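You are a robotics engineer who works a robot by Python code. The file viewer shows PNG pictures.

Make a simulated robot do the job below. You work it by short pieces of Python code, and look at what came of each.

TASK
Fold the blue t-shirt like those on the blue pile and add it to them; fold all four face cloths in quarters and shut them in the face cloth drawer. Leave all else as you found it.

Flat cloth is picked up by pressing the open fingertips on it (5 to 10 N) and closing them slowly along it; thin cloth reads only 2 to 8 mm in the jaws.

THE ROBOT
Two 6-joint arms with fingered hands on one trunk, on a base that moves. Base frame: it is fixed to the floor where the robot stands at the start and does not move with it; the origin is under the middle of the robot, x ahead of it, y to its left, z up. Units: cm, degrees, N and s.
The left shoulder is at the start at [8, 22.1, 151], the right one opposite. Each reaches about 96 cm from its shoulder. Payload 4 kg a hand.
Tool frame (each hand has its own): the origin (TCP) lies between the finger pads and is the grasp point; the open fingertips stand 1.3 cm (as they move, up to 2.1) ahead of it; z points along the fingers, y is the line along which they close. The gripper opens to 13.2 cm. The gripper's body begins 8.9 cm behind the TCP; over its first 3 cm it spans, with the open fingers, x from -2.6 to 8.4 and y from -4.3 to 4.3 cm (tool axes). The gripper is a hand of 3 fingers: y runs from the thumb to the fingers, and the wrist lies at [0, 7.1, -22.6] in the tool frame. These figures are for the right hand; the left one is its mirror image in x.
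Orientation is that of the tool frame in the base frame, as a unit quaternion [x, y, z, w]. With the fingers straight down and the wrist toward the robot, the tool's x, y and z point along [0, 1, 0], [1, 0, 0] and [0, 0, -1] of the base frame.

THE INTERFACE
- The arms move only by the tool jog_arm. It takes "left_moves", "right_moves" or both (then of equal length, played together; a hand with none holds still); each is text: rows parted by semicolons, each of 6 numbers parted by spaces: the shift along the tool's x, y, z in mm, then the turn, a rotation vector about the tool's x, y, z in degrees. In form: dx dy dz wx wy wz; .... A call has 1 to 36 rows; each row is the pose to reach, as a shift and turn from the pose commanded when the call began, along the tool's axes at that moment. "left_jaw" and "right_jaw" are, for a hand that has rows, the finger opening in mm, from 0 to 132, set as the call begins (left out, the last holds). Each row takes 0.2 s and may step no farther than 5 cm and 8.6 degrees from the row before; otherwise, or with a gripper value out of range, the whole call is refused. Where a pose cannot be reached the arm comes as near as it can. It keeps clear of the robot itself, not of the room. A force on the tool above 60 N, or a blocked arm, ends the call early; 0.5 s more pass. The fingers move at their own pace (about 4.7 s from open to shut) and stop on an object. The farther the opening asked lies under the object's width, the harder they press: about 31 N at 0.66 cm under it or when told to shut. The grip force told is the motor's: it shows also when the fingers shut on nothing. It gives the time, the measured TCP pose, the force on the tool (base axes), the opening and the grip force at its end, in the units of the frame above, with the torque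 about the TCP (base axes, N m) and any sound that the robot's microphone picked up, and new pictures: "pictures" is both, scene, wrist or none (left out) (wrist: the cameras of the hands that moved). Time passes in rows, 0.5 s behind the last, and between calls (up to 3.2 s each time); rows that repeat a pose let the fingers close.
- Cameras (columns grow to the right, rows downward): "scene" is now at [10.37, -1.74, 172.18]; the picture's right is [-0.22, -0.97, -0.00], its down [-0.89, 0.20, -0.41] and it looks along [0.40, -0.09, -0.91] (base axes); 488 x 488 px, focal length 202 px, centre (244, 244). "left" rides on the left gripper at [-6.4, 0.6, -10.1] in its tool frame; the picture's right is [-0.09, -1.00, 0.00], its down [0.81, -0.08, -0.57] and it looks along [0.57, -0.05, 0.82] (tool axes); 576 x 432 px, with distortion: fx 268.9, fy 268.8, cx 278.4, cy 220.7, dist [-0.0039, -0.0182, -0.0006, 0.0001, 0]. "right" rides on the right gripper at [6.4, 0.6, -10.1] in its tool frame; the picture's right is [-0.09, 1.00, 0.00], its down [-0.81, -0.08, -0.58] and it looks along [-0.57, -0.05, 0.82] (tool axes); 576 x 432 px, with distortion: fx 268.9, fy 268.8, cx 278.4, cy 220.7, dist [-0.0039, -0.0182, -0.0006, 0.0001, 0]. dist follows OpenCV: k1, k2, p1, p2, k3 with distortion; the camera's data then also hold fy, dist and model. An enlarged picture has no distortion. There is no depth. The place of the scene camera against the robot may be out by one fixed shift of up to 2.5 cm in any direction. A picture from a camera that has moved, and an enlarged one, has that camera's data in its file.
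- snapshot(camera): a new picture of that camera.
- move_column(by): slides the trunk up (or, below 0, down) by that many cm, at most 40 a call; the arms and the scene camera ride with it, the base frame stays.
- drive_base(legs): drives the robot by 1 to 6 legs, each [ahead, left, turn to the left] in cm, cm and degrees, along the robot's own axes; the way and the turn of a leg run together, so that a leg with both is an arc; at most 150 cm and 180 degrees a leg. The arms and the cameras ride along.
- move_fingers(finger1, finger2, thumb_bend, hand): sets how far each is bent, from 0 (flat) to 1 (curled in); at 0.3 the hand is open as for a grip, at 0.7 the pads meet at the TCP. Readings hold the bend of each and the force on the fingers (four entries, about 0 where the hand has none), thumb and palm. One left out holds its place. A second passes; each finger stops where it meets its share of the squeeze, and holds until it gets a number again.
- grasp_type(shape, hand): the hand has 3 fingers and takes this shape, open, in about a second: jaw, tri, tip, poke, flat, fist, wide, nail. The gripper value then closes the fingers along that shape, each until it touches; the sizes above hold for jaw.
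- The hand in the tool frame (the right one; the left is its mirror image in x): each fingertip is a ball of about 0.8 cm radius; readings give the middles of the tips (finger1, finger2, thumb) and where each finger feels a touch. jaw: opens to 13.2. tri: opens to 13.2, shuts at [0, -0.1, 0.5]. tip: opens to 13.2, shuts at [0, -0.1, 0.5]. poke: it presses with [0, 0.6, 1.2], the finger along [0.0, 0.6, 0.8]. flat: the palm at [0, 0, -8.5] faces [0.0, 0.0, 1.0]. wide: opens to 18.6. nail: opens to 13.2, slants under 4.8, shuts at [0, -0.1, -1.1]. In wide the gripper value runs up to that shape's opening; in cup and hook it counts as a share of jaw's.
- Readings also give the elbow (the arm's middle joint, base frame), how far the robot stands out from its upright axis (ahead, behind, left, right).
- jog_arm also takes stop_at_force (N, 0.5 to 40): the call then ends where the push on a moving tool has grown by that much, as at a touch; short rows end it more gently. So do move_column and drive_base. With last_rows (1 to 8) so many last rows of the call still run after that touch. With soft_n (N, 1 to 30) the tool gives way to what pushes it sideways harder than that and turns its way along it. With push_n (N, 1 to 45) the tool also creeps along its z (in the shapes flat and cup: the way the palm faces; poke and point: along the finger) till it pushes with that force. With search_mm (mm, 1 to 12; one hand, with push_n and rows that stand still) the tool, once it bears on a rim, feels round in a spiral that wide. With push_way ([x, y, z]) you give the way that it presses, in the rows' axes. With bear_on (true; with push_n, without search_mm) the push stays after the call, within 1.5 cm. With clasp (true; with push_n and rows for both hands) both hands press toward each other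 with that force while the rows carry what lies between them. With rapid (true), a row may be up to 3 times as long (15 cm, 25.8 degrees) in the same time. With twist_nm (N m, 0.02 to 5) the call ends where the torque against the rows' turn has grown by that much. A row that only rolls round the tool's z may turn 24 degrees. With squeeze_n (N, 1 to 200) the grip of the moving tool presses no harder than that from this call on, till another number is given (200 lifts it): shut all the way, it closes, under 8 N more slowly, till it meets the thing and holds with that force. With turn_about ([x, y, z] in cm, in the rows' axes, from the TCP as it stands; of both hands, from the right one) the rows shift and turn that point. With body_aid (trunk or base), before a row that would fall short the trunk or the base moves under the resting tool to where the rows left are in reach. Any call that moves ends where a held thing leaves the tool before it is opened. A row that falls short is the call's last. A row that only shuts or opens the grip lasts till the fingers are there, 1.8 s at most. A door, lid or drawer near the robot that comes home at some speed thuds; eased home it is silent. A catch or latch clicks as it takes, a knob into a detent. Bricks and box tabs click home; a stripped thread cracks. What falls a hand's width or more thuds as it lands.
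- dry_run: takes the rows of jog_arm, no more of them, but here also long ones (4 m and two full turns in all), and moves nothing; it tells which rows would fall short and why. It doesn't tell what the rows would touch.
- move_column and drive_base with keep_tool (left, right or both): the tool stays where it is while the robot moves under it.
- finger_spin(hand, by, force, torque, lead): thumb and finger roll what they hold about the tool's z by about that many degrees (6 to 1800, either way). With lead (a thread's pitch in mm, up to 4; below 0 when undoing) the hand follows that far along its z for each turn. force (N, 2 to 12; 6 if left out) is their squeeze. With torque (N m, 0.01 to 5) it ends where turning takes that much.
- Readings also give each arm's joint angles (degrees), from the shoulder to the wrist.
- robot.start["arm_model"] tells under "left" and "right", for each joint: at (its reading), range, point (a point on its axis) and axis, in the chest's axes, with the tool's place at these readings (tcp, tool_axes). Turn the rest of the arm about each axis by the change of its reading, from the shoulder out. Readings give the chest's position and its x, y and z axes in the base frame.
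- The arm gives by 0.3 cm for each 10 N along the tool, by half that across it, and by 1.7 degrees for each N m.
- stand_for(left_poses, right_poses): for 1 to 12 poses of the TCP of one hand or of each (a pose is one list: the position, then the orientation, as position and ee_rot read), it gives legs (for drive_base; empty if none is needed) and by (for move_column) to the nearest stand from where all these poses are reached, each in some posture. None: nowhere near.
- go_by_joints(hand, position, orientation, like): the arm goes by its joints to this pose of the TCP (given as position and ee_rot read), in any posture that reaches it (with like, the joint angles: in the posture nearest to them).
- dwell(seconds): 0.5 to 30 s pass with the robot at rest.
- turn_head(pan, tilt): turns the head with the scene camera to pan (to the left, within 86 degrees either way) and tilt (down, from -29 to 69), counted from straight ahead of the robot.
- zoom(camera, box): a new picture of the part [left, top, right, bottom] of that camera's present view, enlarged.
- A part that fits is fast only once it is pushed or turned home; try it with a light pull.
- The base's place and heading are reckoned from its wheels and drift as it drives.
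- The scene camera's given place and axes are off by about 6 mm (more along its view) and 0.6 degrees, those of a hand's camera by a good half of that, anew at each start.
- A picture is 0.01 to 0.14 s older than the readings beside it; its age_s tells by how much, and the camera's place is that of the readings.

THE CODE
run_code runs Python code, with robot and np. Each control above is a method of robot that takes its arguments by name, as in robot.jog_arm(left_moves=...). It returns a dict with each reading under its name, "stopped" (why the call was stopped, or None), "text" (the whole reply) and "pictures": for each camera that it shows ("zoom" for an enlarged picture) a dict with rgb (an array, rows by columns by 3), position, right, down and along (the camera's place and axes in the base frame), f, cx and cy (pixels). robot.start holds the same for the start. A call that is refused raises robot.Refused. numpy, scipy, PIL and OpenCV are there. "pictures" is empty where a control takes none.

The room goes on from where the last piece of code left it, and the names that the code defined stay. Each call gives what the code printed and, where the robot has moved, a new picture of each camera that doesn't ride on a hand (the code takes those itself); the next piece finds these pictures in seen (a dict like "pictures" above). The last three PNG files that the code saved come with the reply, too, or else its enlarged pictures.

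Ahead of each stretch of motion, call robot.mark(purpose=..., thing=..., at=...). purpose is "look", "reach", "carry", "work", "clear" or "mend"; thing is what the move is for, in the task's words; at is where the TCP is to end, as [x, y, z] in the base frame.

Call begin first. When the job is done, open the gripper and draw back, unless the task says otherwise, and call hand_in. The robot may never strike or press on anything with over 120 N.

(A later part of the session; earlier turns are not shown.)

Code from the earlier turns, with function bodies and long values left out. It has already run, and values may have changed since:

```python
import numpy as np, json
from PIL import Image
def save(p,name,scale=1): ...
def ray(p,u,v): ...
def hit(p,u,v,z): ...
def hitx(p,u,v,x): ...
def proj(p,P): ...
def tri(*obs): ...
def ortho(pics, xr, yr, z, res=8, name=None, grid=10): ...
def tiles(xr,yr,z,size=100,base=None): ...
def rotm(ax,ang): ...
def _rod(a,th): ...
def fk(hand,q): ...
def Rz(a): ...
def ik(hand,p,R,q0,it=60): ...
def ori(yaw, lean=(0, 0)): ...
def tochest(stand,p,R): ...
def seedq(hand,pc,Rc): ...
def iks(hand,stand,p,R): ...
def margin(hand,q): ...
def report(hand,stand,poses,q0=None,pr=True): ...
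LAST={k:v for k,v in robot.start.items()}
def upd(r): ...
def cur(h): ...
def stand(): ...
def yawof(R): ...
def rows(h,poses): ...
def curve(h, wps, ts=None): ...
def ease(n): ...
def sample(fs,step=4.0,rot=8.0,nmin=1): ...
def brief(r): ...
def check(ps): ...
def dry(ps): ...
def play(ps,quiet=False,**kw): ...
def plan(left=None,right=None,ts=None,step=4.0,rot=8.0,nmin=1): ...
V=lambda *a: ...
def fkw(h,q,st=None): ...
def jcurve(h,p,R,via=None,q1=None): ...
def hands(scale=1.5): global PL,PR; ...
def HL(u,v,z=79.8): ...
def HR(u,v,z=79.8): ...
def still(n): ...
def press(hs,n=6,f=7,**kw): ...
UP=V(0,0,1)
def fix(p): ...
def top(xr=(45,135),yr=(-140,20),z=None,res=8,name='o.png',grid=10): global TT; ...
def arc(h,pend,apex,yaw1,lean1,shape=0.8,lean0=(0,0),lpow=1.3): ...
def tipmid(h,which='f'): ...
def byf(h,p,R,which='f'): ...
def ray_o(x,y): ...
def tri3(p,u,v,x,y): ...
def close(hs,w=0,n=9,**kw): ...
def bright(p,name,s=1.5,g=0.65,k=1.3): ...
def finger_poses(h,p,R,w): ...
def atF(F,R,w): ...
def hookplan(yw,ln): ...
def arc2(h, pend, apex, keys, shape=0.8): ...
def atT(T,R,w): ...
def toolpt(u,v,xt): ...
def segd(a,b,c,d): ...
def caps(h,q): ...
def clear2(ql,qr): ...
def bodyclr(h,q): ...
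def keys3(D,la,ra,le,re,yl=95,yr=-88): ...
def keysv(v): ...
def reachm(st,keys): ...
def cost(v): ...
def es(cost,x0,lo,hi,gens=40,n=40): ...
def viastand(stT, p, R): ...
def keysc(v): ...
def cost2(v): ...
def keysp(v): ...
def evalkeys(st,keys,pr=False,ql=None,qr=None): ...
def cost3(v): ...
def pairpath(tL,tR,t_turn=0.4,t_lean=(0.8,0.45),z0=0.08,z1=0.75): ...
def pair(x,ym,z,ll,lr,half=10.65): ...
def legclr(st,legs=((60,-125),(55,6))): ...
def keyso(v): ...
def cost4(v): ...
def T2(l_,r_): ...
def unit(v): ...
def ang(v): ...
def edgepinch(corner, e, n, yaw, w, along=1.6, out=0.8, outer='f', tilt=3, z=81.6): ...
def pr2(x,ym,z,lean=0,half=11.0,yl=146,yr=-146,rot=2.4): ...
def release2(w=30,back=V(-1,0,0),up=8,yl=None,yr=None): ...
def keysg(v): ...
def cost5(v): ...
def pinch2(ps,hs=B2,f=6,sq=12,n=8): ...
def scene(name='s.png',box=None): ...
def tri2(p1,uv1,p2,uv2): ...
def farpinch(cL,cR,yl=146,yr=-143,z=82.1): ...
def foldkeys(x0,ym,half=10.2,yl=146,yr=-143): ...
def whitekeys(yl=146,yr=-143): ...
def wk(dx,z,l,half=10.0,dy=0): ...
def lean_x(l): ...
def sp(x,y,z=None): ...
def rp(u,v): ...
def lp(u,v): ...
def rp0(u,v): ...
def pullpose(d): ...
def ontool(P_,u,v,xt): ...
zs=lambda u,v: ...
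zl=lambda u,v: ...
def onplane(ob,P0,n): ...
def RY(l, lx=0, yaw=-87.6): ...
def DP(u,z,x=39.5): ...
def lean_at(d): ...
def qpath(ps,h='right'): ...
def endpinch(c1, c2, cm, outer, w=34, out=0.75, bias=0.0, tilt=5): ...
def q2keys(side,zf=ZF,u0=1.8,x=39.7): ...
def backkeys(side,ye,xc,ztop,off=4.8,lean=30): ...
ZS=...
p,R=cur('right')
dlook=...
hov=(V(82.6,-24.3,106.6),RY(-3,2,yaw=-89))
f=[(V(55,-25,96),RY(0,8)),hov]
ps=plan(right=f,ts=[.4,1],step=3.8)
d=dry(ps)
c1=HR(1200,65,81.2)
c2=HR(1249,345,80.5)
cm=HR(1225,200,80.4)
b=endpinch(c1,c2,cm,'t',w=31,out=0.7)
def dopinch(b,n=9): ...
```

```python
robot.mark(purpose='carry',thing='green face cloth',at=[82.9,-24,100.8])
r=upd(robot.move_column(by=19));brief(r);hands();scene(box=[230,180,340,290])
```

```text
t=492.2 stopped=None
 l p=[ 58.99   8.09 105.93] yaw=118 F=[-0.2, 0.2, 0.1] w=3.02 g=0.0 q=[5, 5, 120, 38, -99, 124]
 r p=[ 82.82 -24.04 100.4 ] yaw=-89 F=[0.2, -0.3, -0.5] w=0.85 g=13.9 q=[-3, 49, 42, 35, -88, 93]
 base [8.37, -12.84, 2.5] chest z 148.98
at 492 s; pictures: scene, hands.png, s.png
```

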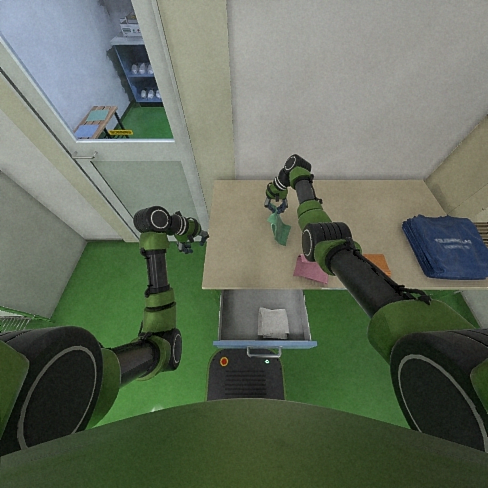

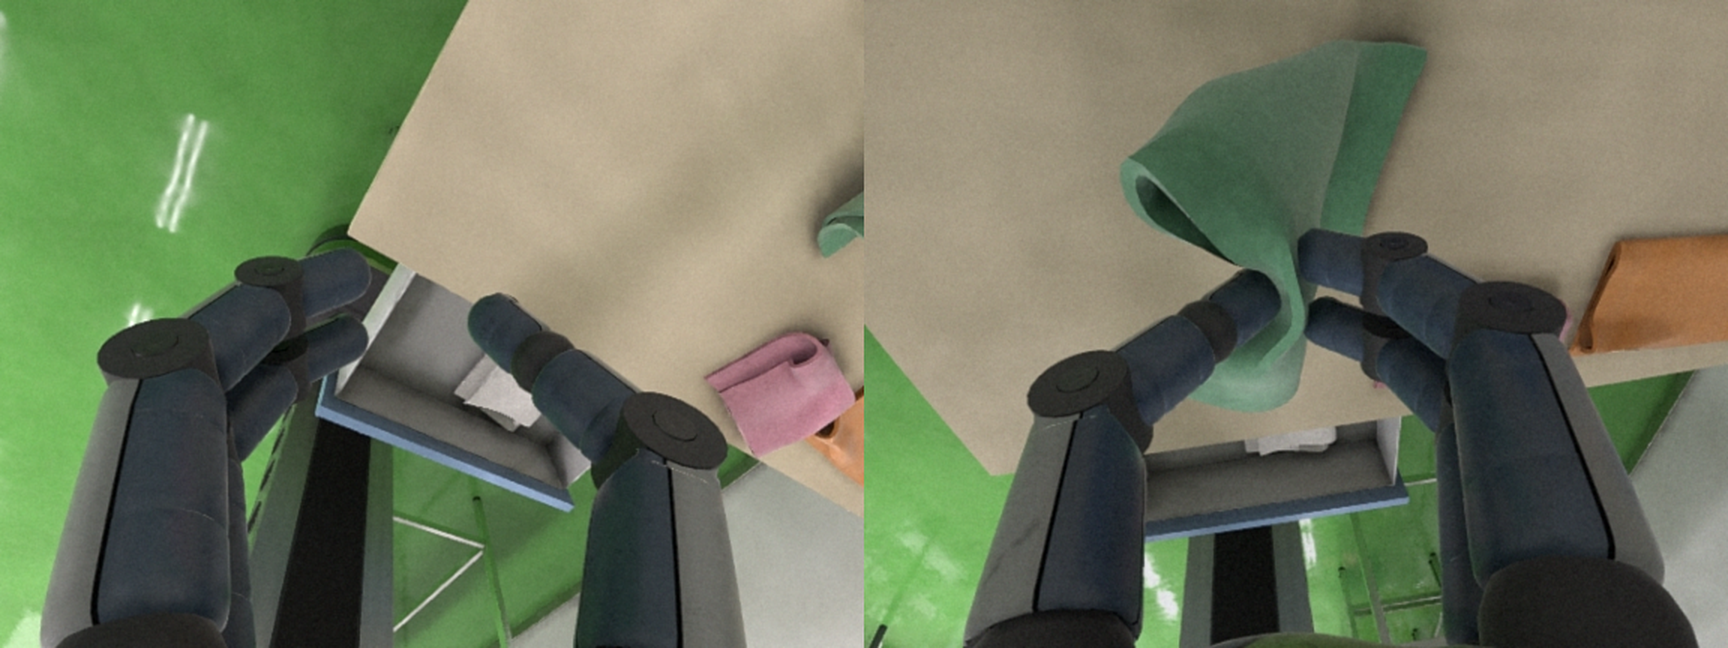

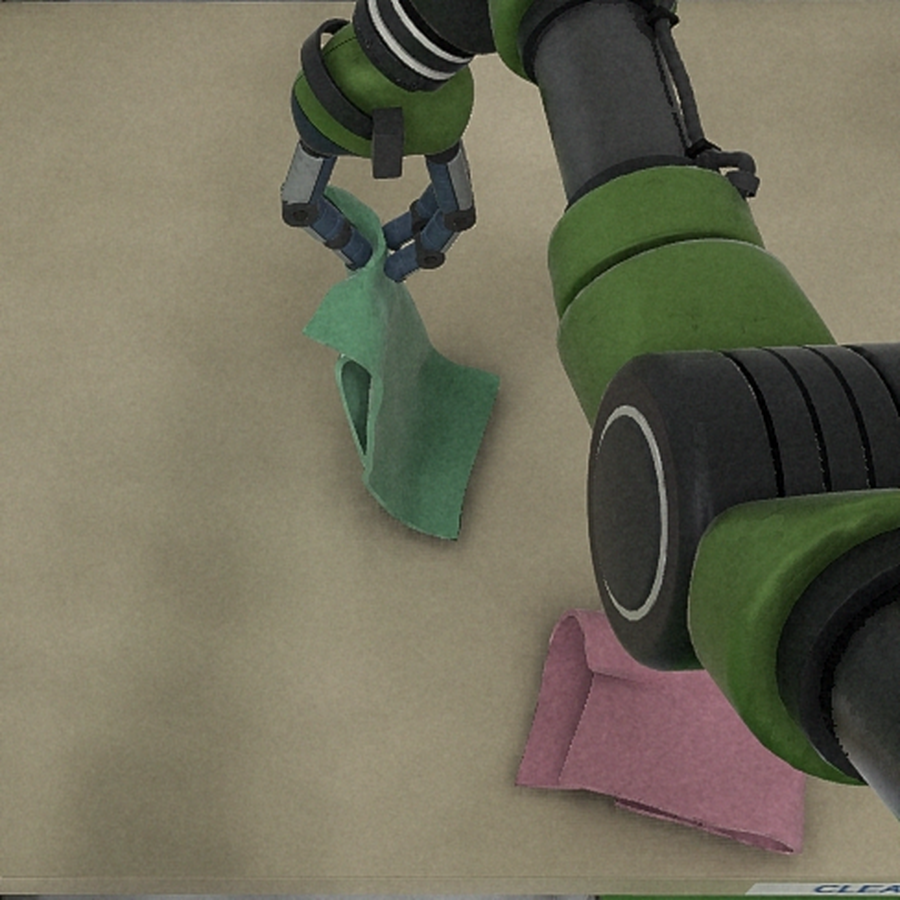

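```python
Z=fix(robot.zoom(camera='scene',box=[230,180,340,290])['pictures']['zoom']);k=Z['rgb'].shape[1]/900
print(hit(Z,500*k,376*k,80.8),hit(Z,458*k,540*k,80.8))
f=[(V(79,-23.5,106),RY(-2,2,yaw=-88)),(V(58,-22.5,106.8),RY(0,5)),(V(44,-22.5,105.5),RY(0,7)),(V(40.4,-22.8,100),RY(0,3)),(V(39.8,-23,92.8),RY(0))]
ps=plan(right=f,step=3.2);check(ps);d=dry(ps)
if 'every row' in d['text']:
    robot.mark(purpose='carry',thing='green face cloth',at=[39.8,-23,92.8])
    r=play(ps);hands();dlook([200,260,340,400])
```

```text
[ 88.92 -36.09  80.8 ] [ 75.58 -32.33  80.8 ]
right n 22 max err 0.0 cm 0.0 deg min margin 5 min elbow z 111 end q [ -9. -24. 124.  39. -92. 103.]
dry: every row is in reach
right fingertips at the last pose, as now bent (base frame): [[41.0, -23.9, 92.5], [38.6, -24.1, 92.5], [39.7, -22.0, 92.6]]
t=497.1 stopped=None
 l p=[ 58.94   8.08 105.99] yaw=118 F=[-0.3, 0.4, 0.2] w=3.02 g=0.1 q=[5, 5, 119, 38, -99, 124]
 r p=[ 39.75 -22.91  92.88] yaw=-88 F=[0.2, 0.2, -0.4] w=0.8 g=14.1 q=[-10, -24, 124, 39, -91, 104]
 base [8.37, -12.84, 2.5] chest z 148.99
 right joints allow a turn about the tool's z of: [60.0, -30.0]
at 498 s; pictures: scene, hands.png, z.png, zr.png
```

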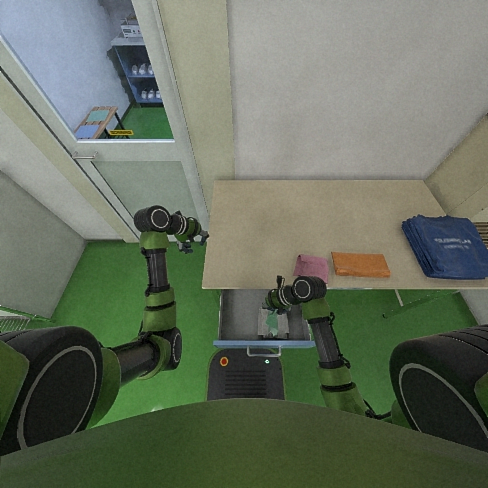

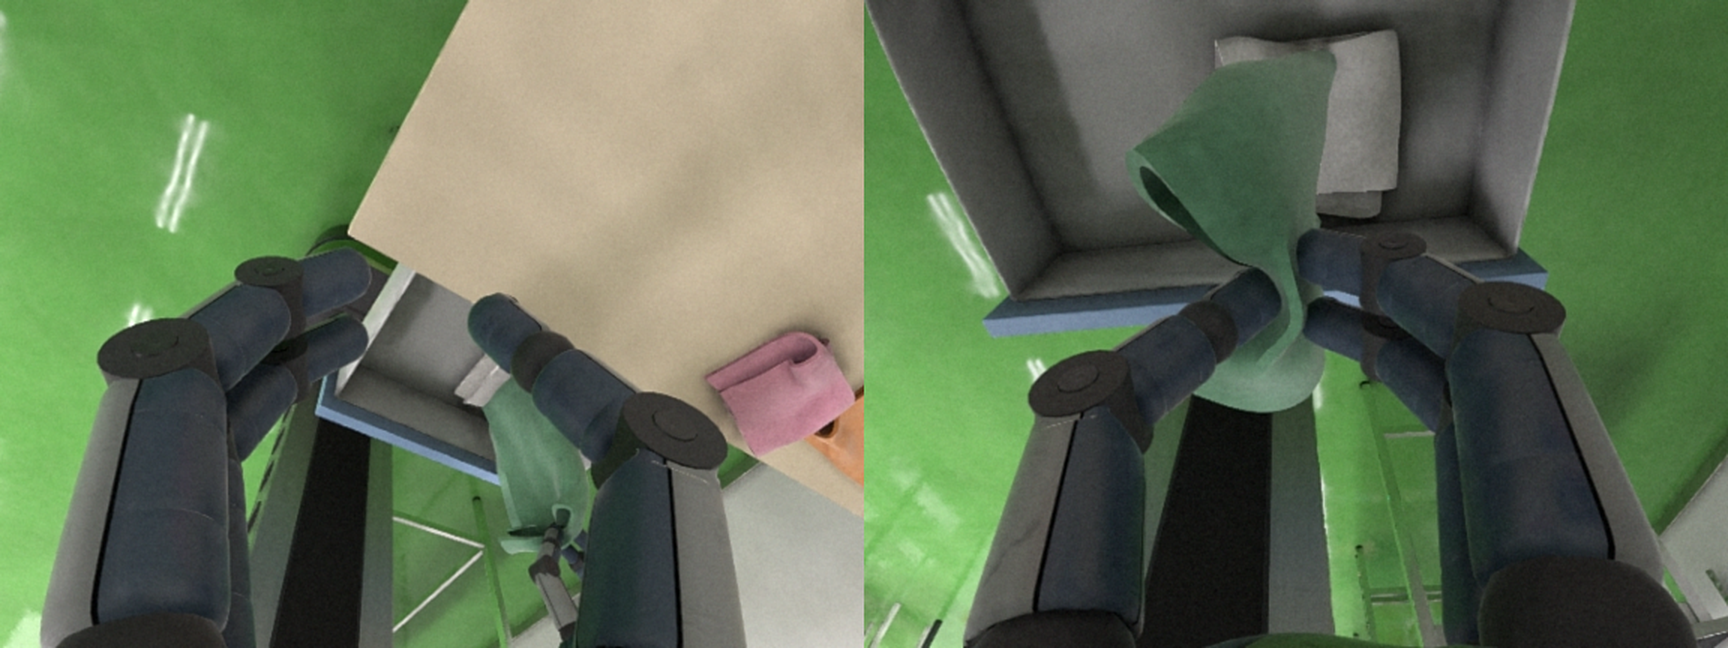

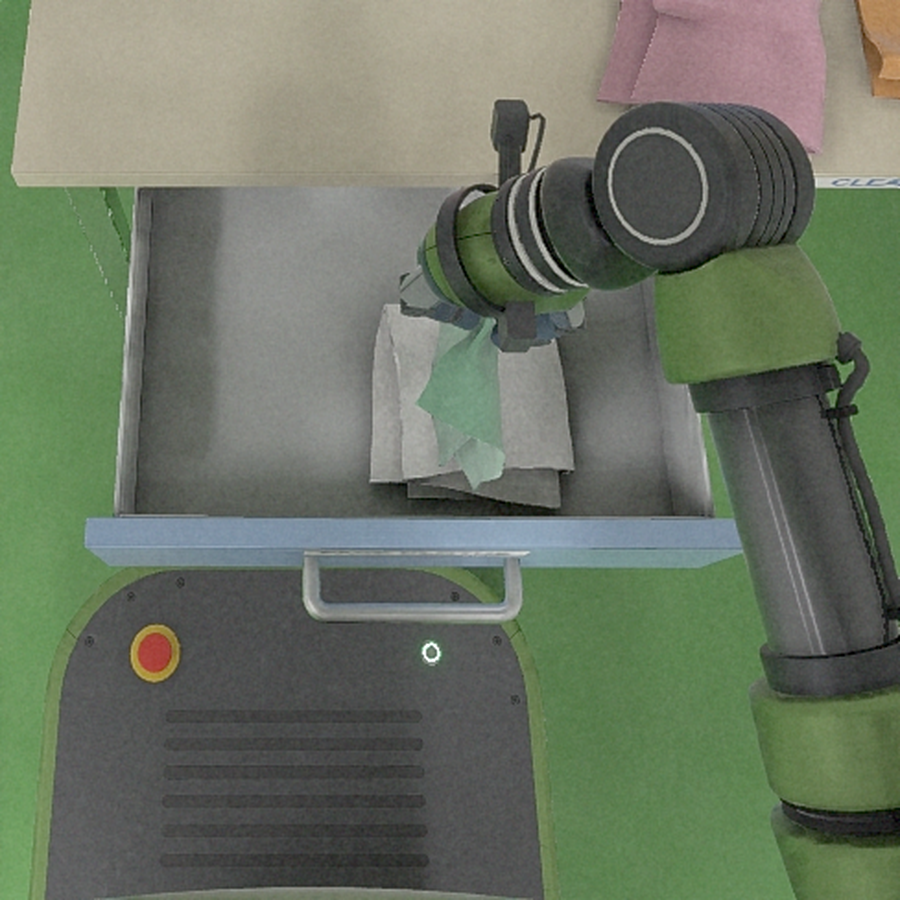

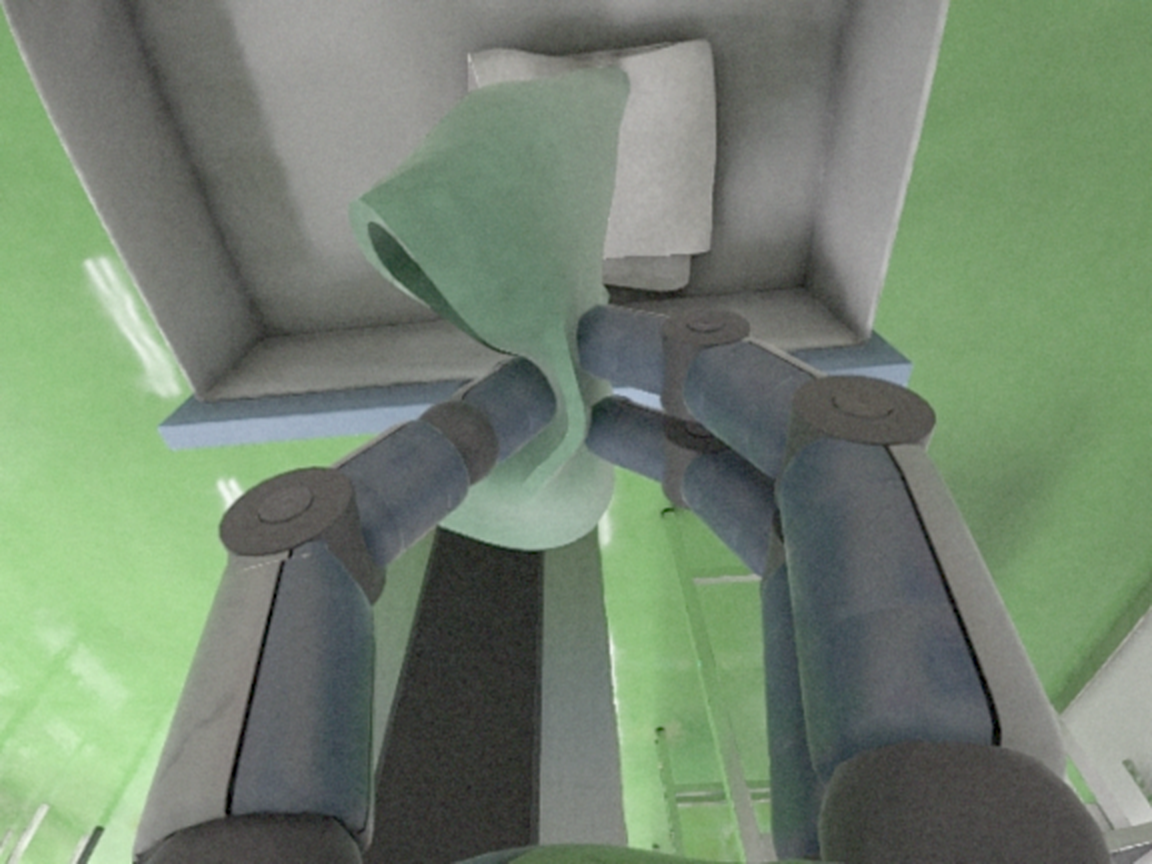

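```python
W=[(-16.8,90.6,0),(-12.3,88.3,2),(-7.6,85.6,4),(-3.6,81.4,6),(-0.9,76.0,8)]
K=[(V(39.9-(y+20.8)*0.042,y,z),RY(l,0,yaw=-85)) for y,z,l in W]
ps=plan(right=K,step=2.4,rot=5);check(ps);d=dry(ps)
if 'every row' in d['text']:
    robot.mark(purpose='work',thing='green face cloth',at=[float(v) for v in K[-1][0]])
    r=play(ps);hands();dlook([200,270,320,390])
```

```text
right n 14 max err 0.0 cm 0.1 deg min margin 24 min elbow z 111 end q [-44.  -5.  77.  49. -47. 106.]
dry: every row is in reach
right fingertips at the last pose, as now bent (base frame): [[40.3, -1.8, 75.5], [37.9, -2.1, 75.5], [38.9, 0.0, 75.9]]
t=501.7 stopped=None
 l p=[ 58.93   8.12 105.99] yaw=118 F=[-0.5, 0.3, 0.2] w=3.02 g=0.2 q=[5, 5, 119, 38, -99, 124]
 r p=[39.   -0.91 76.  ] yaw=-85 F=[-0.4, -0.4, 0.7] w=0.8 g=14.6 q=[-45, -5, 77, 48, -47, 106]
 base [8.37, -12.84, 2.5] chest z 148.99
 right joints allow a turn about the tool's z of: [30.0, -310.0]
at 502 s; pictures: scene, hands.png, z.png, zr.png
```

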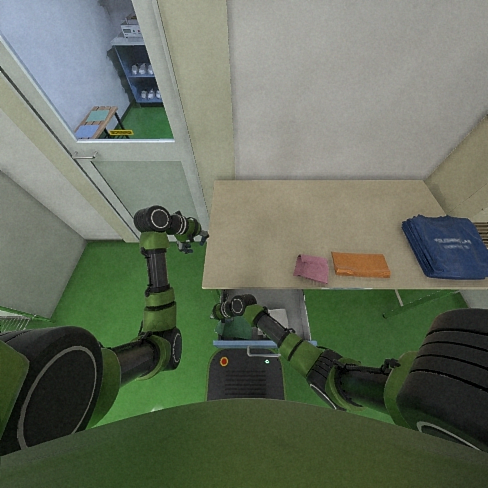

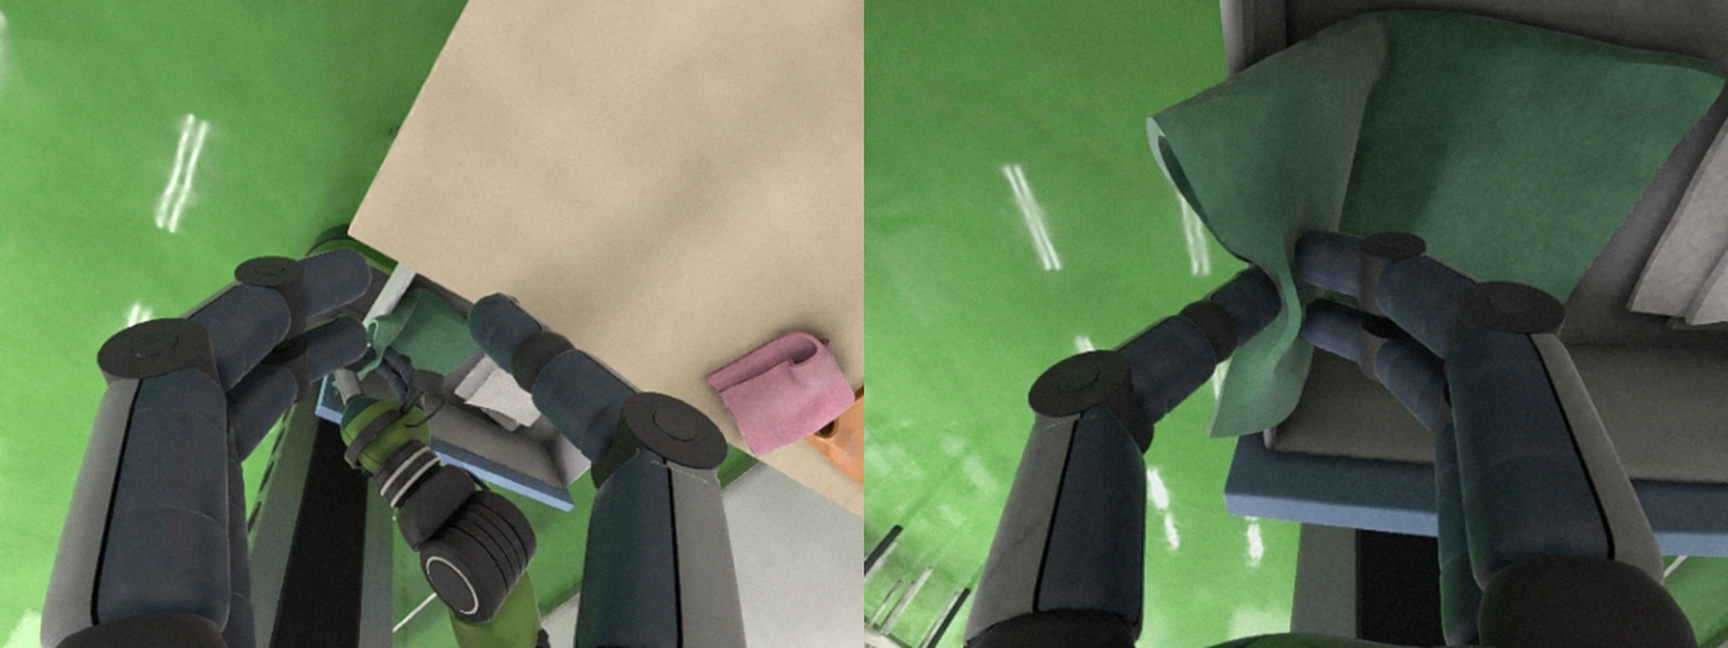

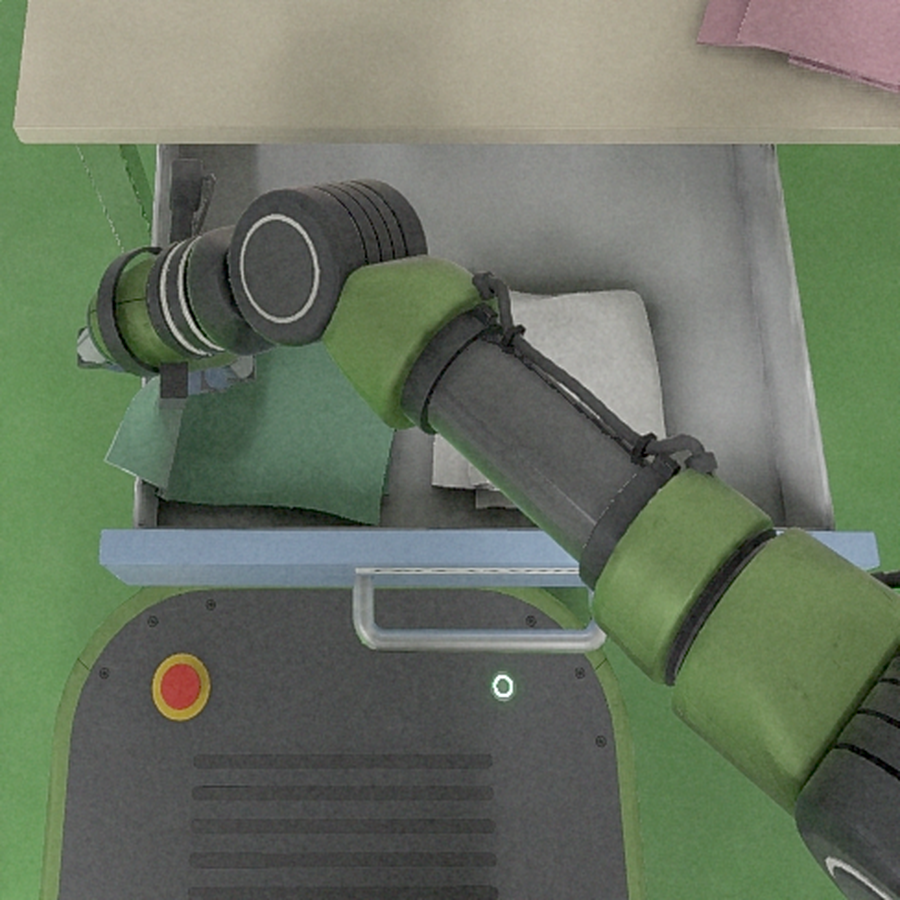

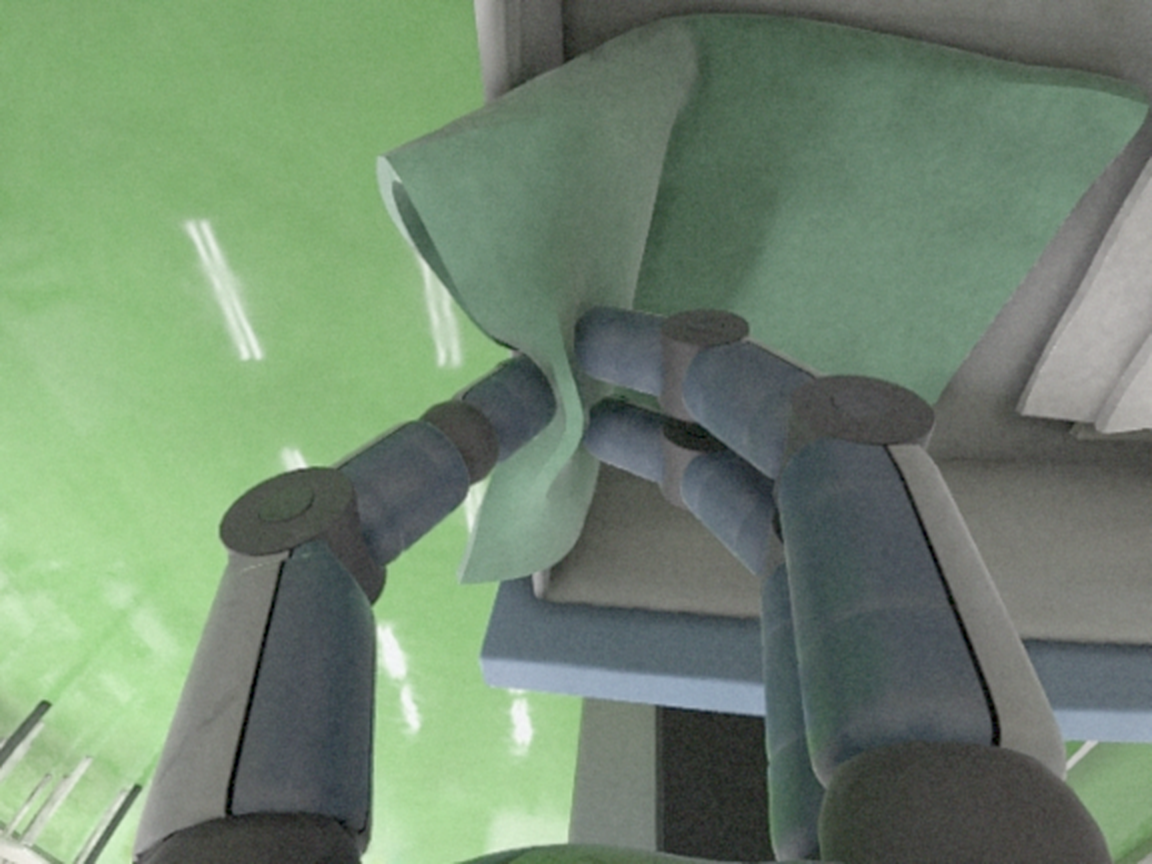

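```python
k=ZS['rgb'].shape[1]/900
for z_ in (65.5,66.3):
    print(z_,'far',HR(1724,76,z_),'edge',HR(1580,285,z_),'far edge',HR(1550,30,z_),HR(1400,10,z_),'| near',hit(ZS,377*k,524*k,z_),hit(ZS,393*k,432*k,z_),hit(ZS,250*k,505*k,z_))
print('white corner',tri((ZS,432*k,486*k),rp(1627,310),lp(456,392)))
```

```text
65.5 far [ 45.01 -17.43  65.5 ] edge [ 35.24 -15.25  65.5 ] far edge [ 46.12 -10.04  65.5 ] [46.69 -4.21 65.5 ] | near [ 31.5  -15.06  65.5 ] [ 37.04 -15.97  65.5 ] [32.26 -6.89 65.5 ]
66.3 far [ 45.03 -16.84  66.3 ] edge [ 35.64 -14.75  66.3 ] far edge [46.09 -9.74 66.3 ] [46.65 -4.14 66.3 ] | near [ 31.41 -15.04  66.3 ] [ 36.91 -15.94  66.3 ] [32.16 -6.94 66.3 ]
white corner (array([ 33.82, -18.51,  65.45]), [0.09, 0.22, 0.2])
at 502 s; pictures: none, as the robot has not moved
```

```python
def backkeys(mid,rot,side,ztop,off=4.7,lean=30):
    ax=Rz(rot)@V(0,side,0)   # from the free end toward the fold
    W=[(12.3,11.2,9),(8.4,7.8,20),(off,3.0,lean)]
    return [(V(mid[0],mid[1],ztop+z)+ax*u,ori(-90+rot*0.8,(ax*l)[:2])) for u,z,l in W]
K=backkeys((38.4,-16.2),-8,1,65.3,off=4.6)
print([np.round(k[0],1) for k in K],[np.round(k[1][:,2],2) for k in K])
ps=plan(right=K,step=2.0,rot=5);check(ps);d=dry(ps)
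if 'every row' in d['text']:
    robot.mark(purpose='work',thing='green face cloth',at=[float(v) for v in K[-1][0]])
    r=play(ps);hands();dlook([200,280,300,380])
```

```text
[array([40.1, -4. , 76.5]), array([39.6, -7.9, 73.1]), array([ 39. , -11.6,  68.3])] [array([ 0.02,  0.15, -0.99]), array([ 0.05,  0.34, -0.94]), array([ 0.07,  0.5 , -0.87])]
right n 11 max err 0.0 cm 0.1 deg min margin 50 min elbow z 111 end q [-14.  -8.  52.  92. -60.  47.]
dry: every row is in reach
right fingertips at the last pose, as now bent (base frame): [[40.1, -12.5, 67.5], [37.8, -12.3, 67.4], [39.1, -10.7, 68.5]]
t=504.3 stopped=None
 l p=[ 58.93   8.1  105.99] yaw=118 F=[-0.3, 0.4, 0.2] w=3.02 g=0.2 q=[5, 5, 119, 38, -99, 124]
 r p=[ 39.04 -11.62  68.34] yaw=-96 F=[0.1, 0.9, 2.0] w=0.75 g=14.0 q=[-15, -8, 53, 92, -59, 48]
 base [8.37, -12.84, 2.5] chest z 148.99
 right joints allow a turn about the tool's z of: [60.0, -270.0]
at 504 s; pictures: scene, hands.png, z.png, zr.png
```

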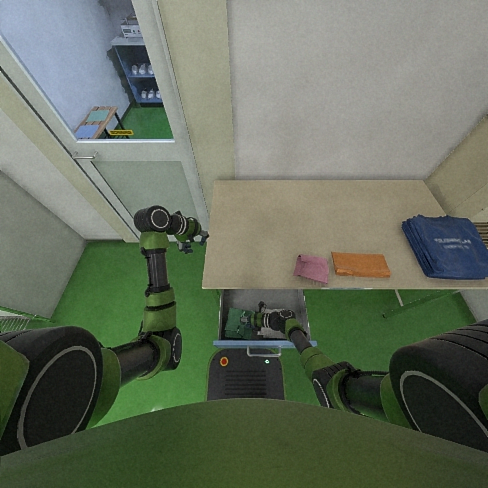

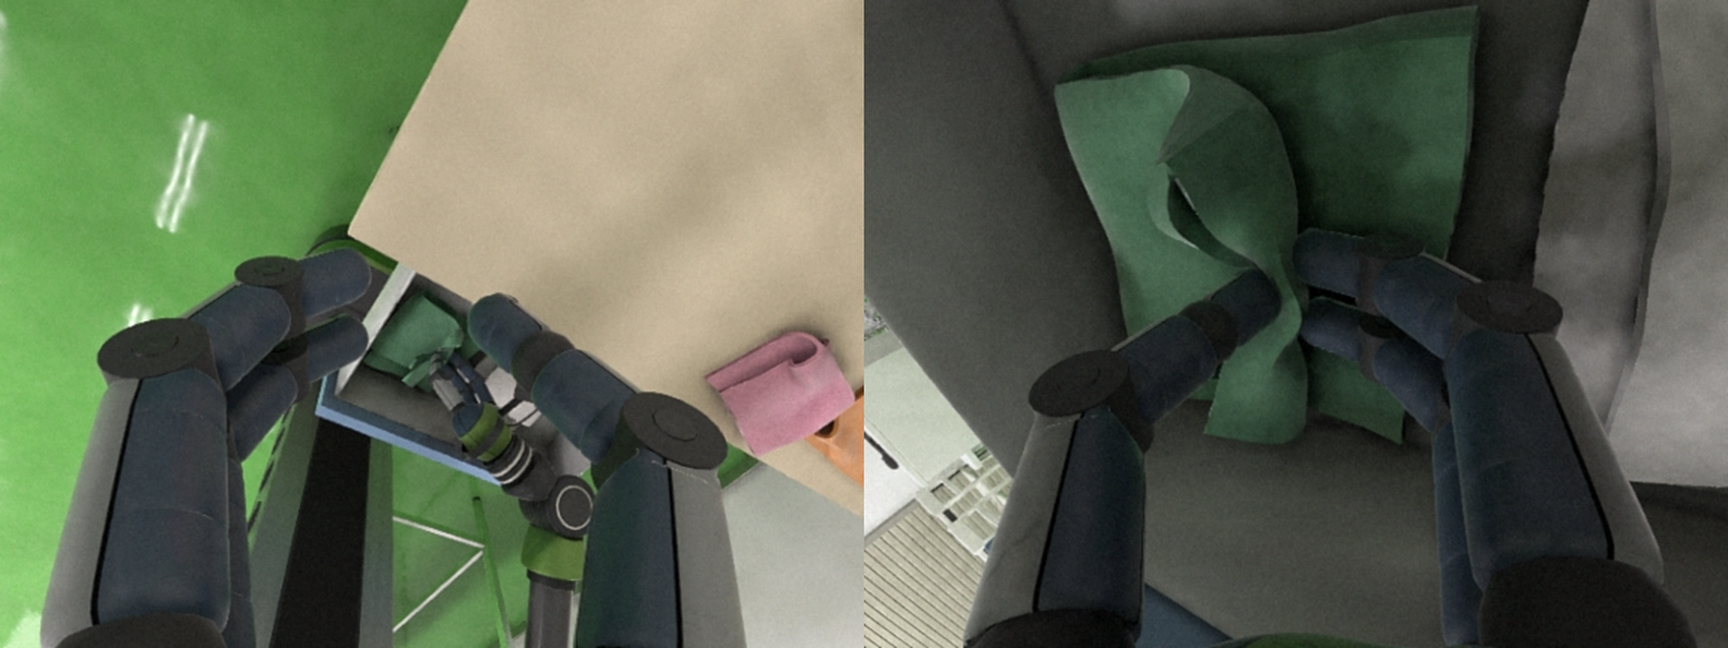

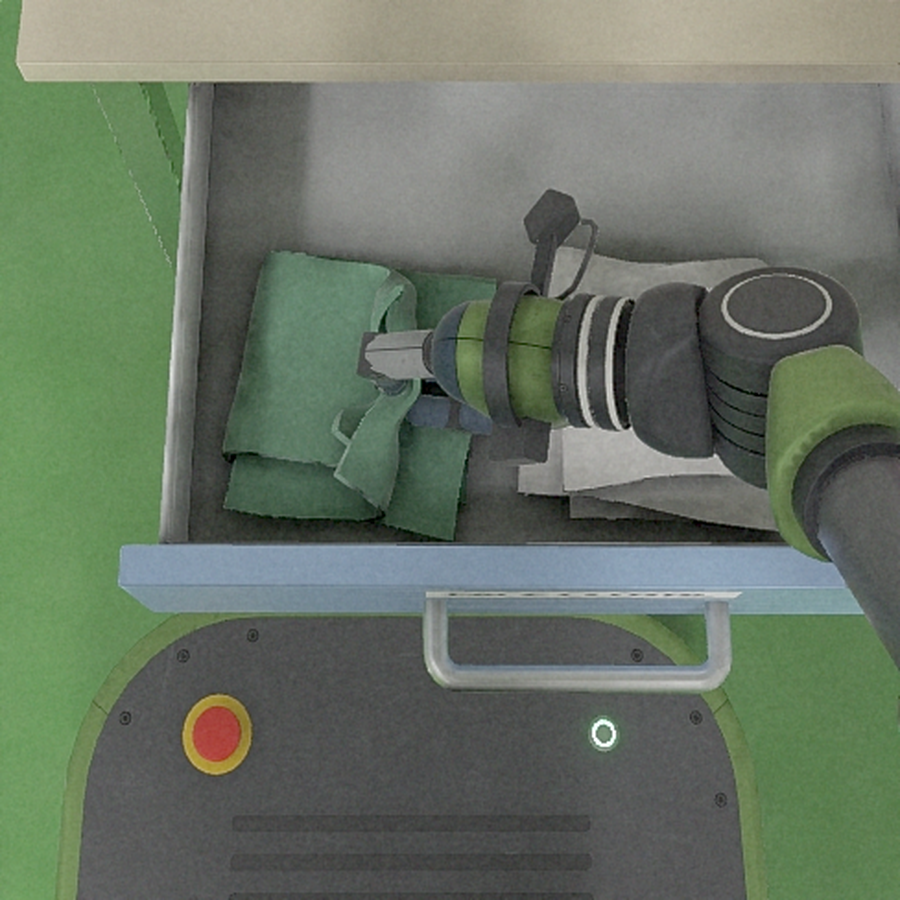

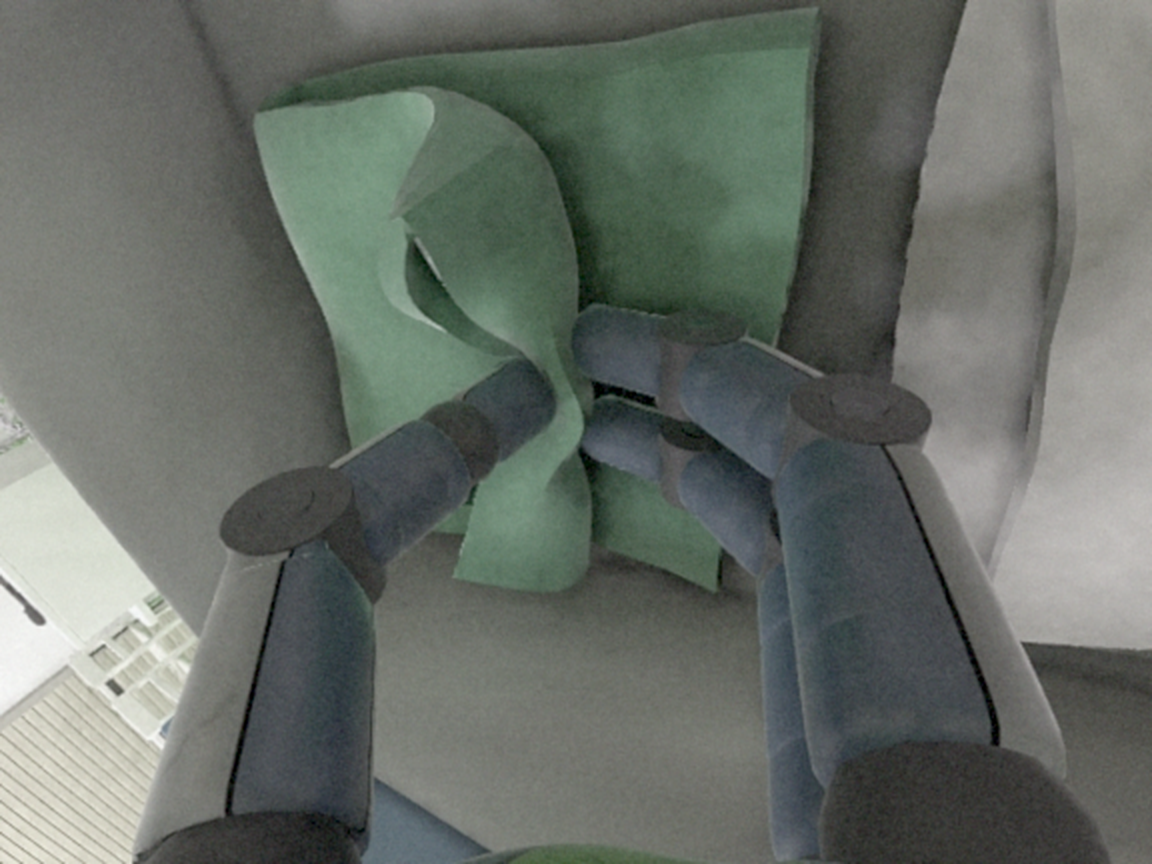

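```python
p,R=cur('right')
f=[(p+V(0,-.3,.5),R),(p+V(0,-1.5,2.4),R),(p+V(0,-3,8.5),RY(16,0,yaw=-94)),(V(42,-21,86),RY(0,8,yaw=-92))]
ps=plan(right=f,ts=[.25,.45,.72,1],nmin=14);check(ps);d=dry(ps)
if 'every row' in d['text']:
    robot.mark(purpose='clear',thing='green face cloth',at=[42,-21,86])
    r=play(ps,right_jaw=32);hands();dlook([200,280,300,380])
    scene(box=[285,240,340,295])
```

```text
right n 14 max err 0.0 cm 0.1 deg min margin 35 min elbow z 111 end q [-14. -25. 112.  38. -70.  98.]
dry: every row is in reach
right fingertips at the last pose, as now bent (base frame): [[43.2, -22.1, 85.8], [40.8, -22.1, 85.4], [42.0, -20.1, 85.7]]
t=508.4 stopped=None
 l p=[ 58.95   8.09 105.99] yaw=118 F=[-0.5, 0.2, 0.4] w=3.02 g=0.0 q=[5, 5, 119, 38, -99, 124]
 r p=[ 42.   -21.08  86.02] yaw=-92 F=[0.0, 0.2, -0.4] w=3.2 g=0.1 q=[-15, -25, 113, 38, -70, 99]
 base [8.37, -12.84, 2.5] chest z 148.99
 right joints allow a turn about the tool's z of: [50.0, -70.0]
at 508 s; pictures: scene, z.png, zr.png, s.png
```

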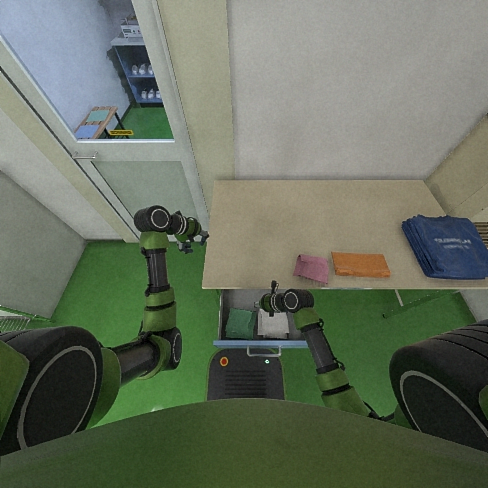

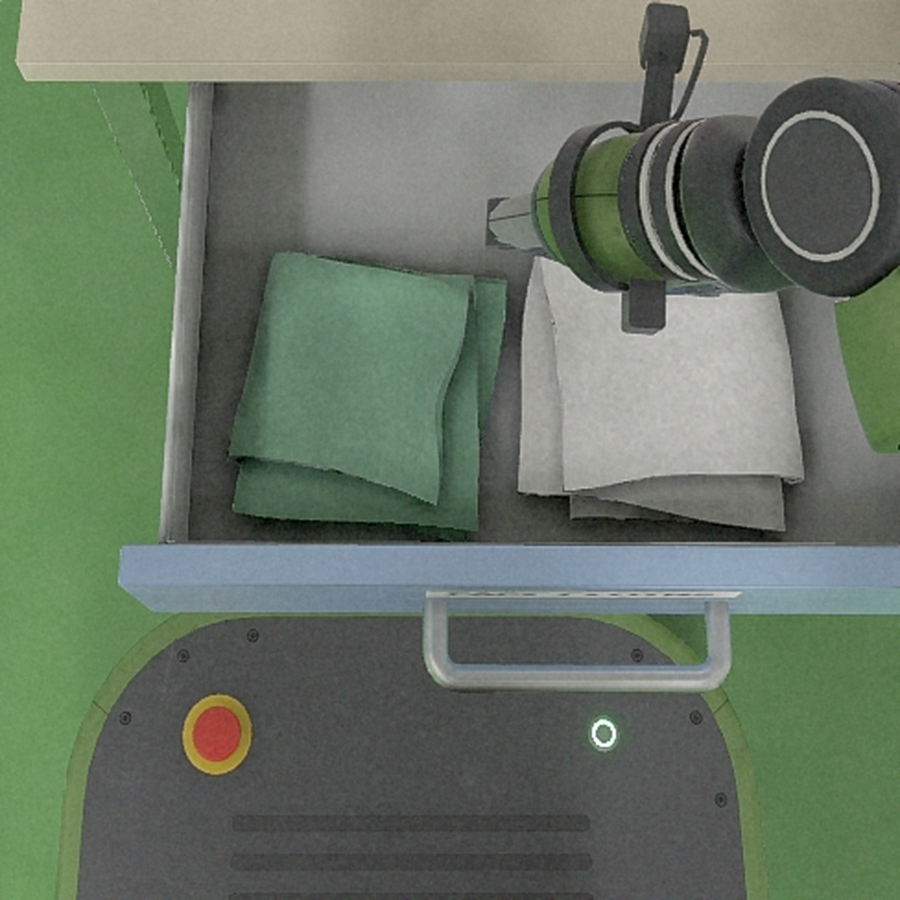

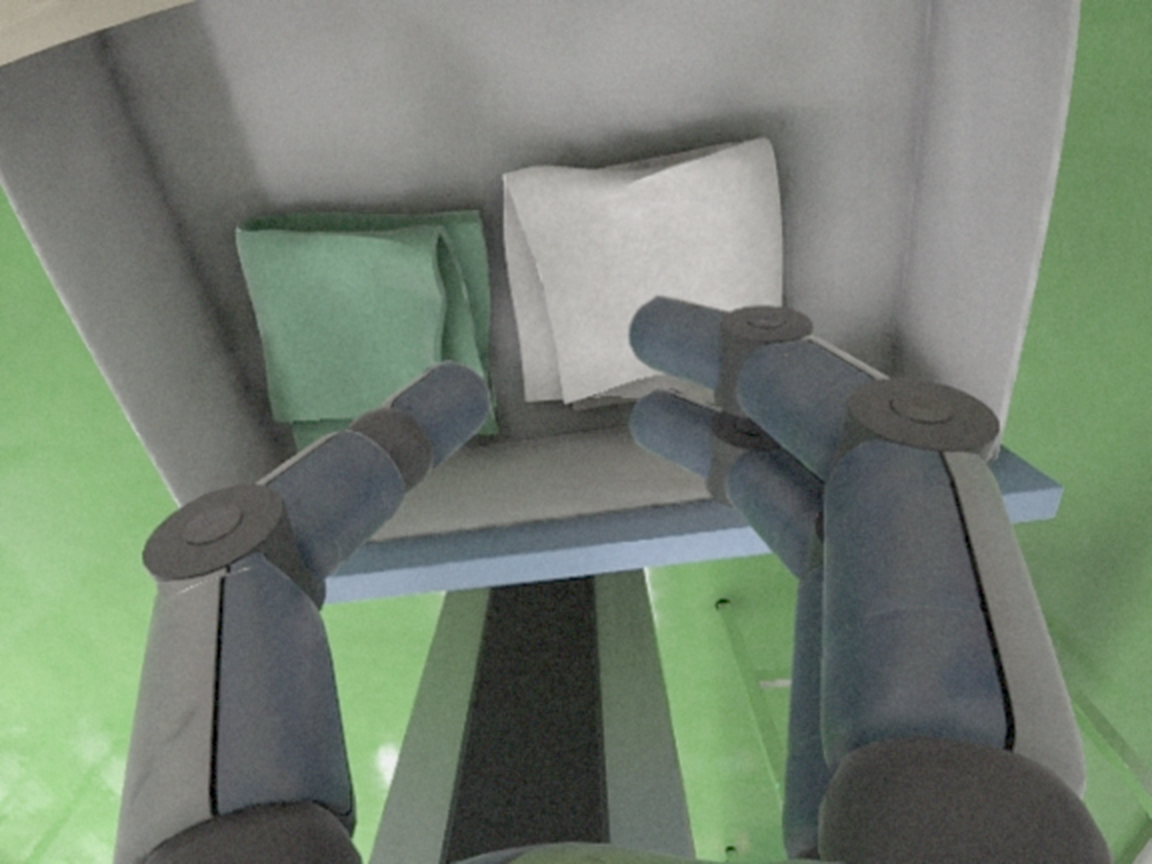

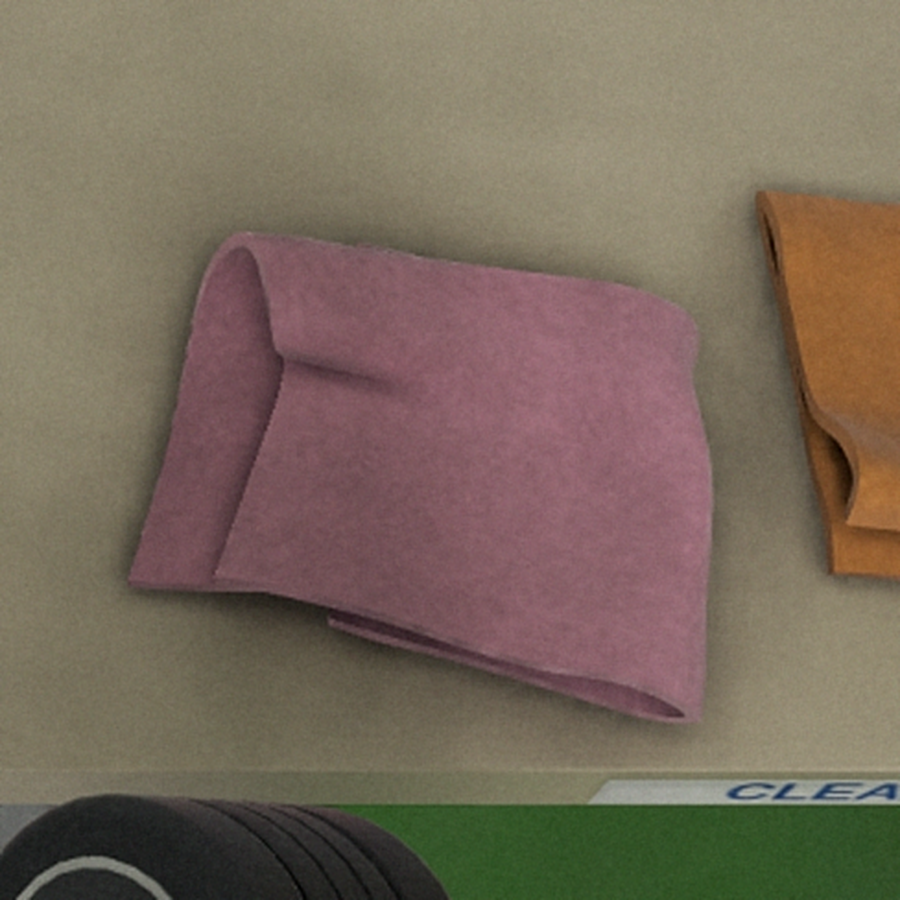

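```python
Z=fix(robot.zoom(camera='scene',box=[285,240,340,295])['pictures']['zoom']);k=Z['rgb'].shape[1]/900;ZP=Z;kP=k
for nme,u,v,z_ in (('inner near',130,583,80.4),('inner mid',178,410,80.6),('tube',235,238,82.5),('outer near',215,576,81),('outer mid',262,440,81.2),('bottom near',330,622,80.4),('bottom far',350,248,81),('fold near',700,720,81),('fold far',695,315,81.5)):
    print(nme,hit(Z,u*k,v*k,z_))
hov=(V(63.3,-37,88),RY(-3,3,yaw=-103))
ps=plan(right=[(V(52,-28,91),RY(0,10,yaw=-97)),hov],step=3.2);check(ps);d=dry(ps)
if 'every row' in d['text']:
    robot.mark(purpose='mend',thing='pink face cloth',at=[63.3,-37,82])
    r=play(ps,right_jaw=36);hands()
    Image.fromarray(np.clip((PR['rgb']/255.)**0.7*255,0,255).astype(np.uint8)).resize((1152,864),Image.LANCZOS).save('zr.png')
```

```text
inner near [ 58.99 -34.69  80.4 ]
inner mid [ 64.66 -36.59  80.6 ]
tube [ 69.68 -38.39  82.5 ]
outer near [ 59.06 -37.07  81.  ]
outer mid [ 63.46 -38.87  81.2 ]
bottom near [ 58.   -40.47  80.4 ]
bottom far [ 70.32 -42.38  81.  ]
fold near [ 55.17 -50.58  81.  ]
fold far [ 68.13 -52.53  81.5 ]
right n 11 max err 0.0 cm 0.0 deg min margin 25 min elbow z 111 end q [ 13.   8.  85.  38. -89.  92.]
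dry: every row is in reach
right fingertips at the last pose, as now bent (base frame): [[64.0, -39.5, 87.6], [61.7, -39.0, 87.4], [63.9, -34.4, 87.5]]
t=511.5 stopped=None
 l p=[ 58.94   8.06 105.99] yaw=118 F=[-0.4, 0.6, 0.2] w=3.02 g=0.0 q=[5, 5, 119, 38, -99, 124]
 r p=[ 63.33 -36.88  87.97] yaw=-102 F=[-0.3, 0.1, -0.2] w=3.55 g=0.1 q=[13, 8, 86, 38, -89, 91]
 base [8.37, -12.84, 2.5] chest z 148.99
 right joints allow a turn about the tool's z of: [70.0, -50.0]
at 512 s; pictures: scene, hands.png, zr.png
```

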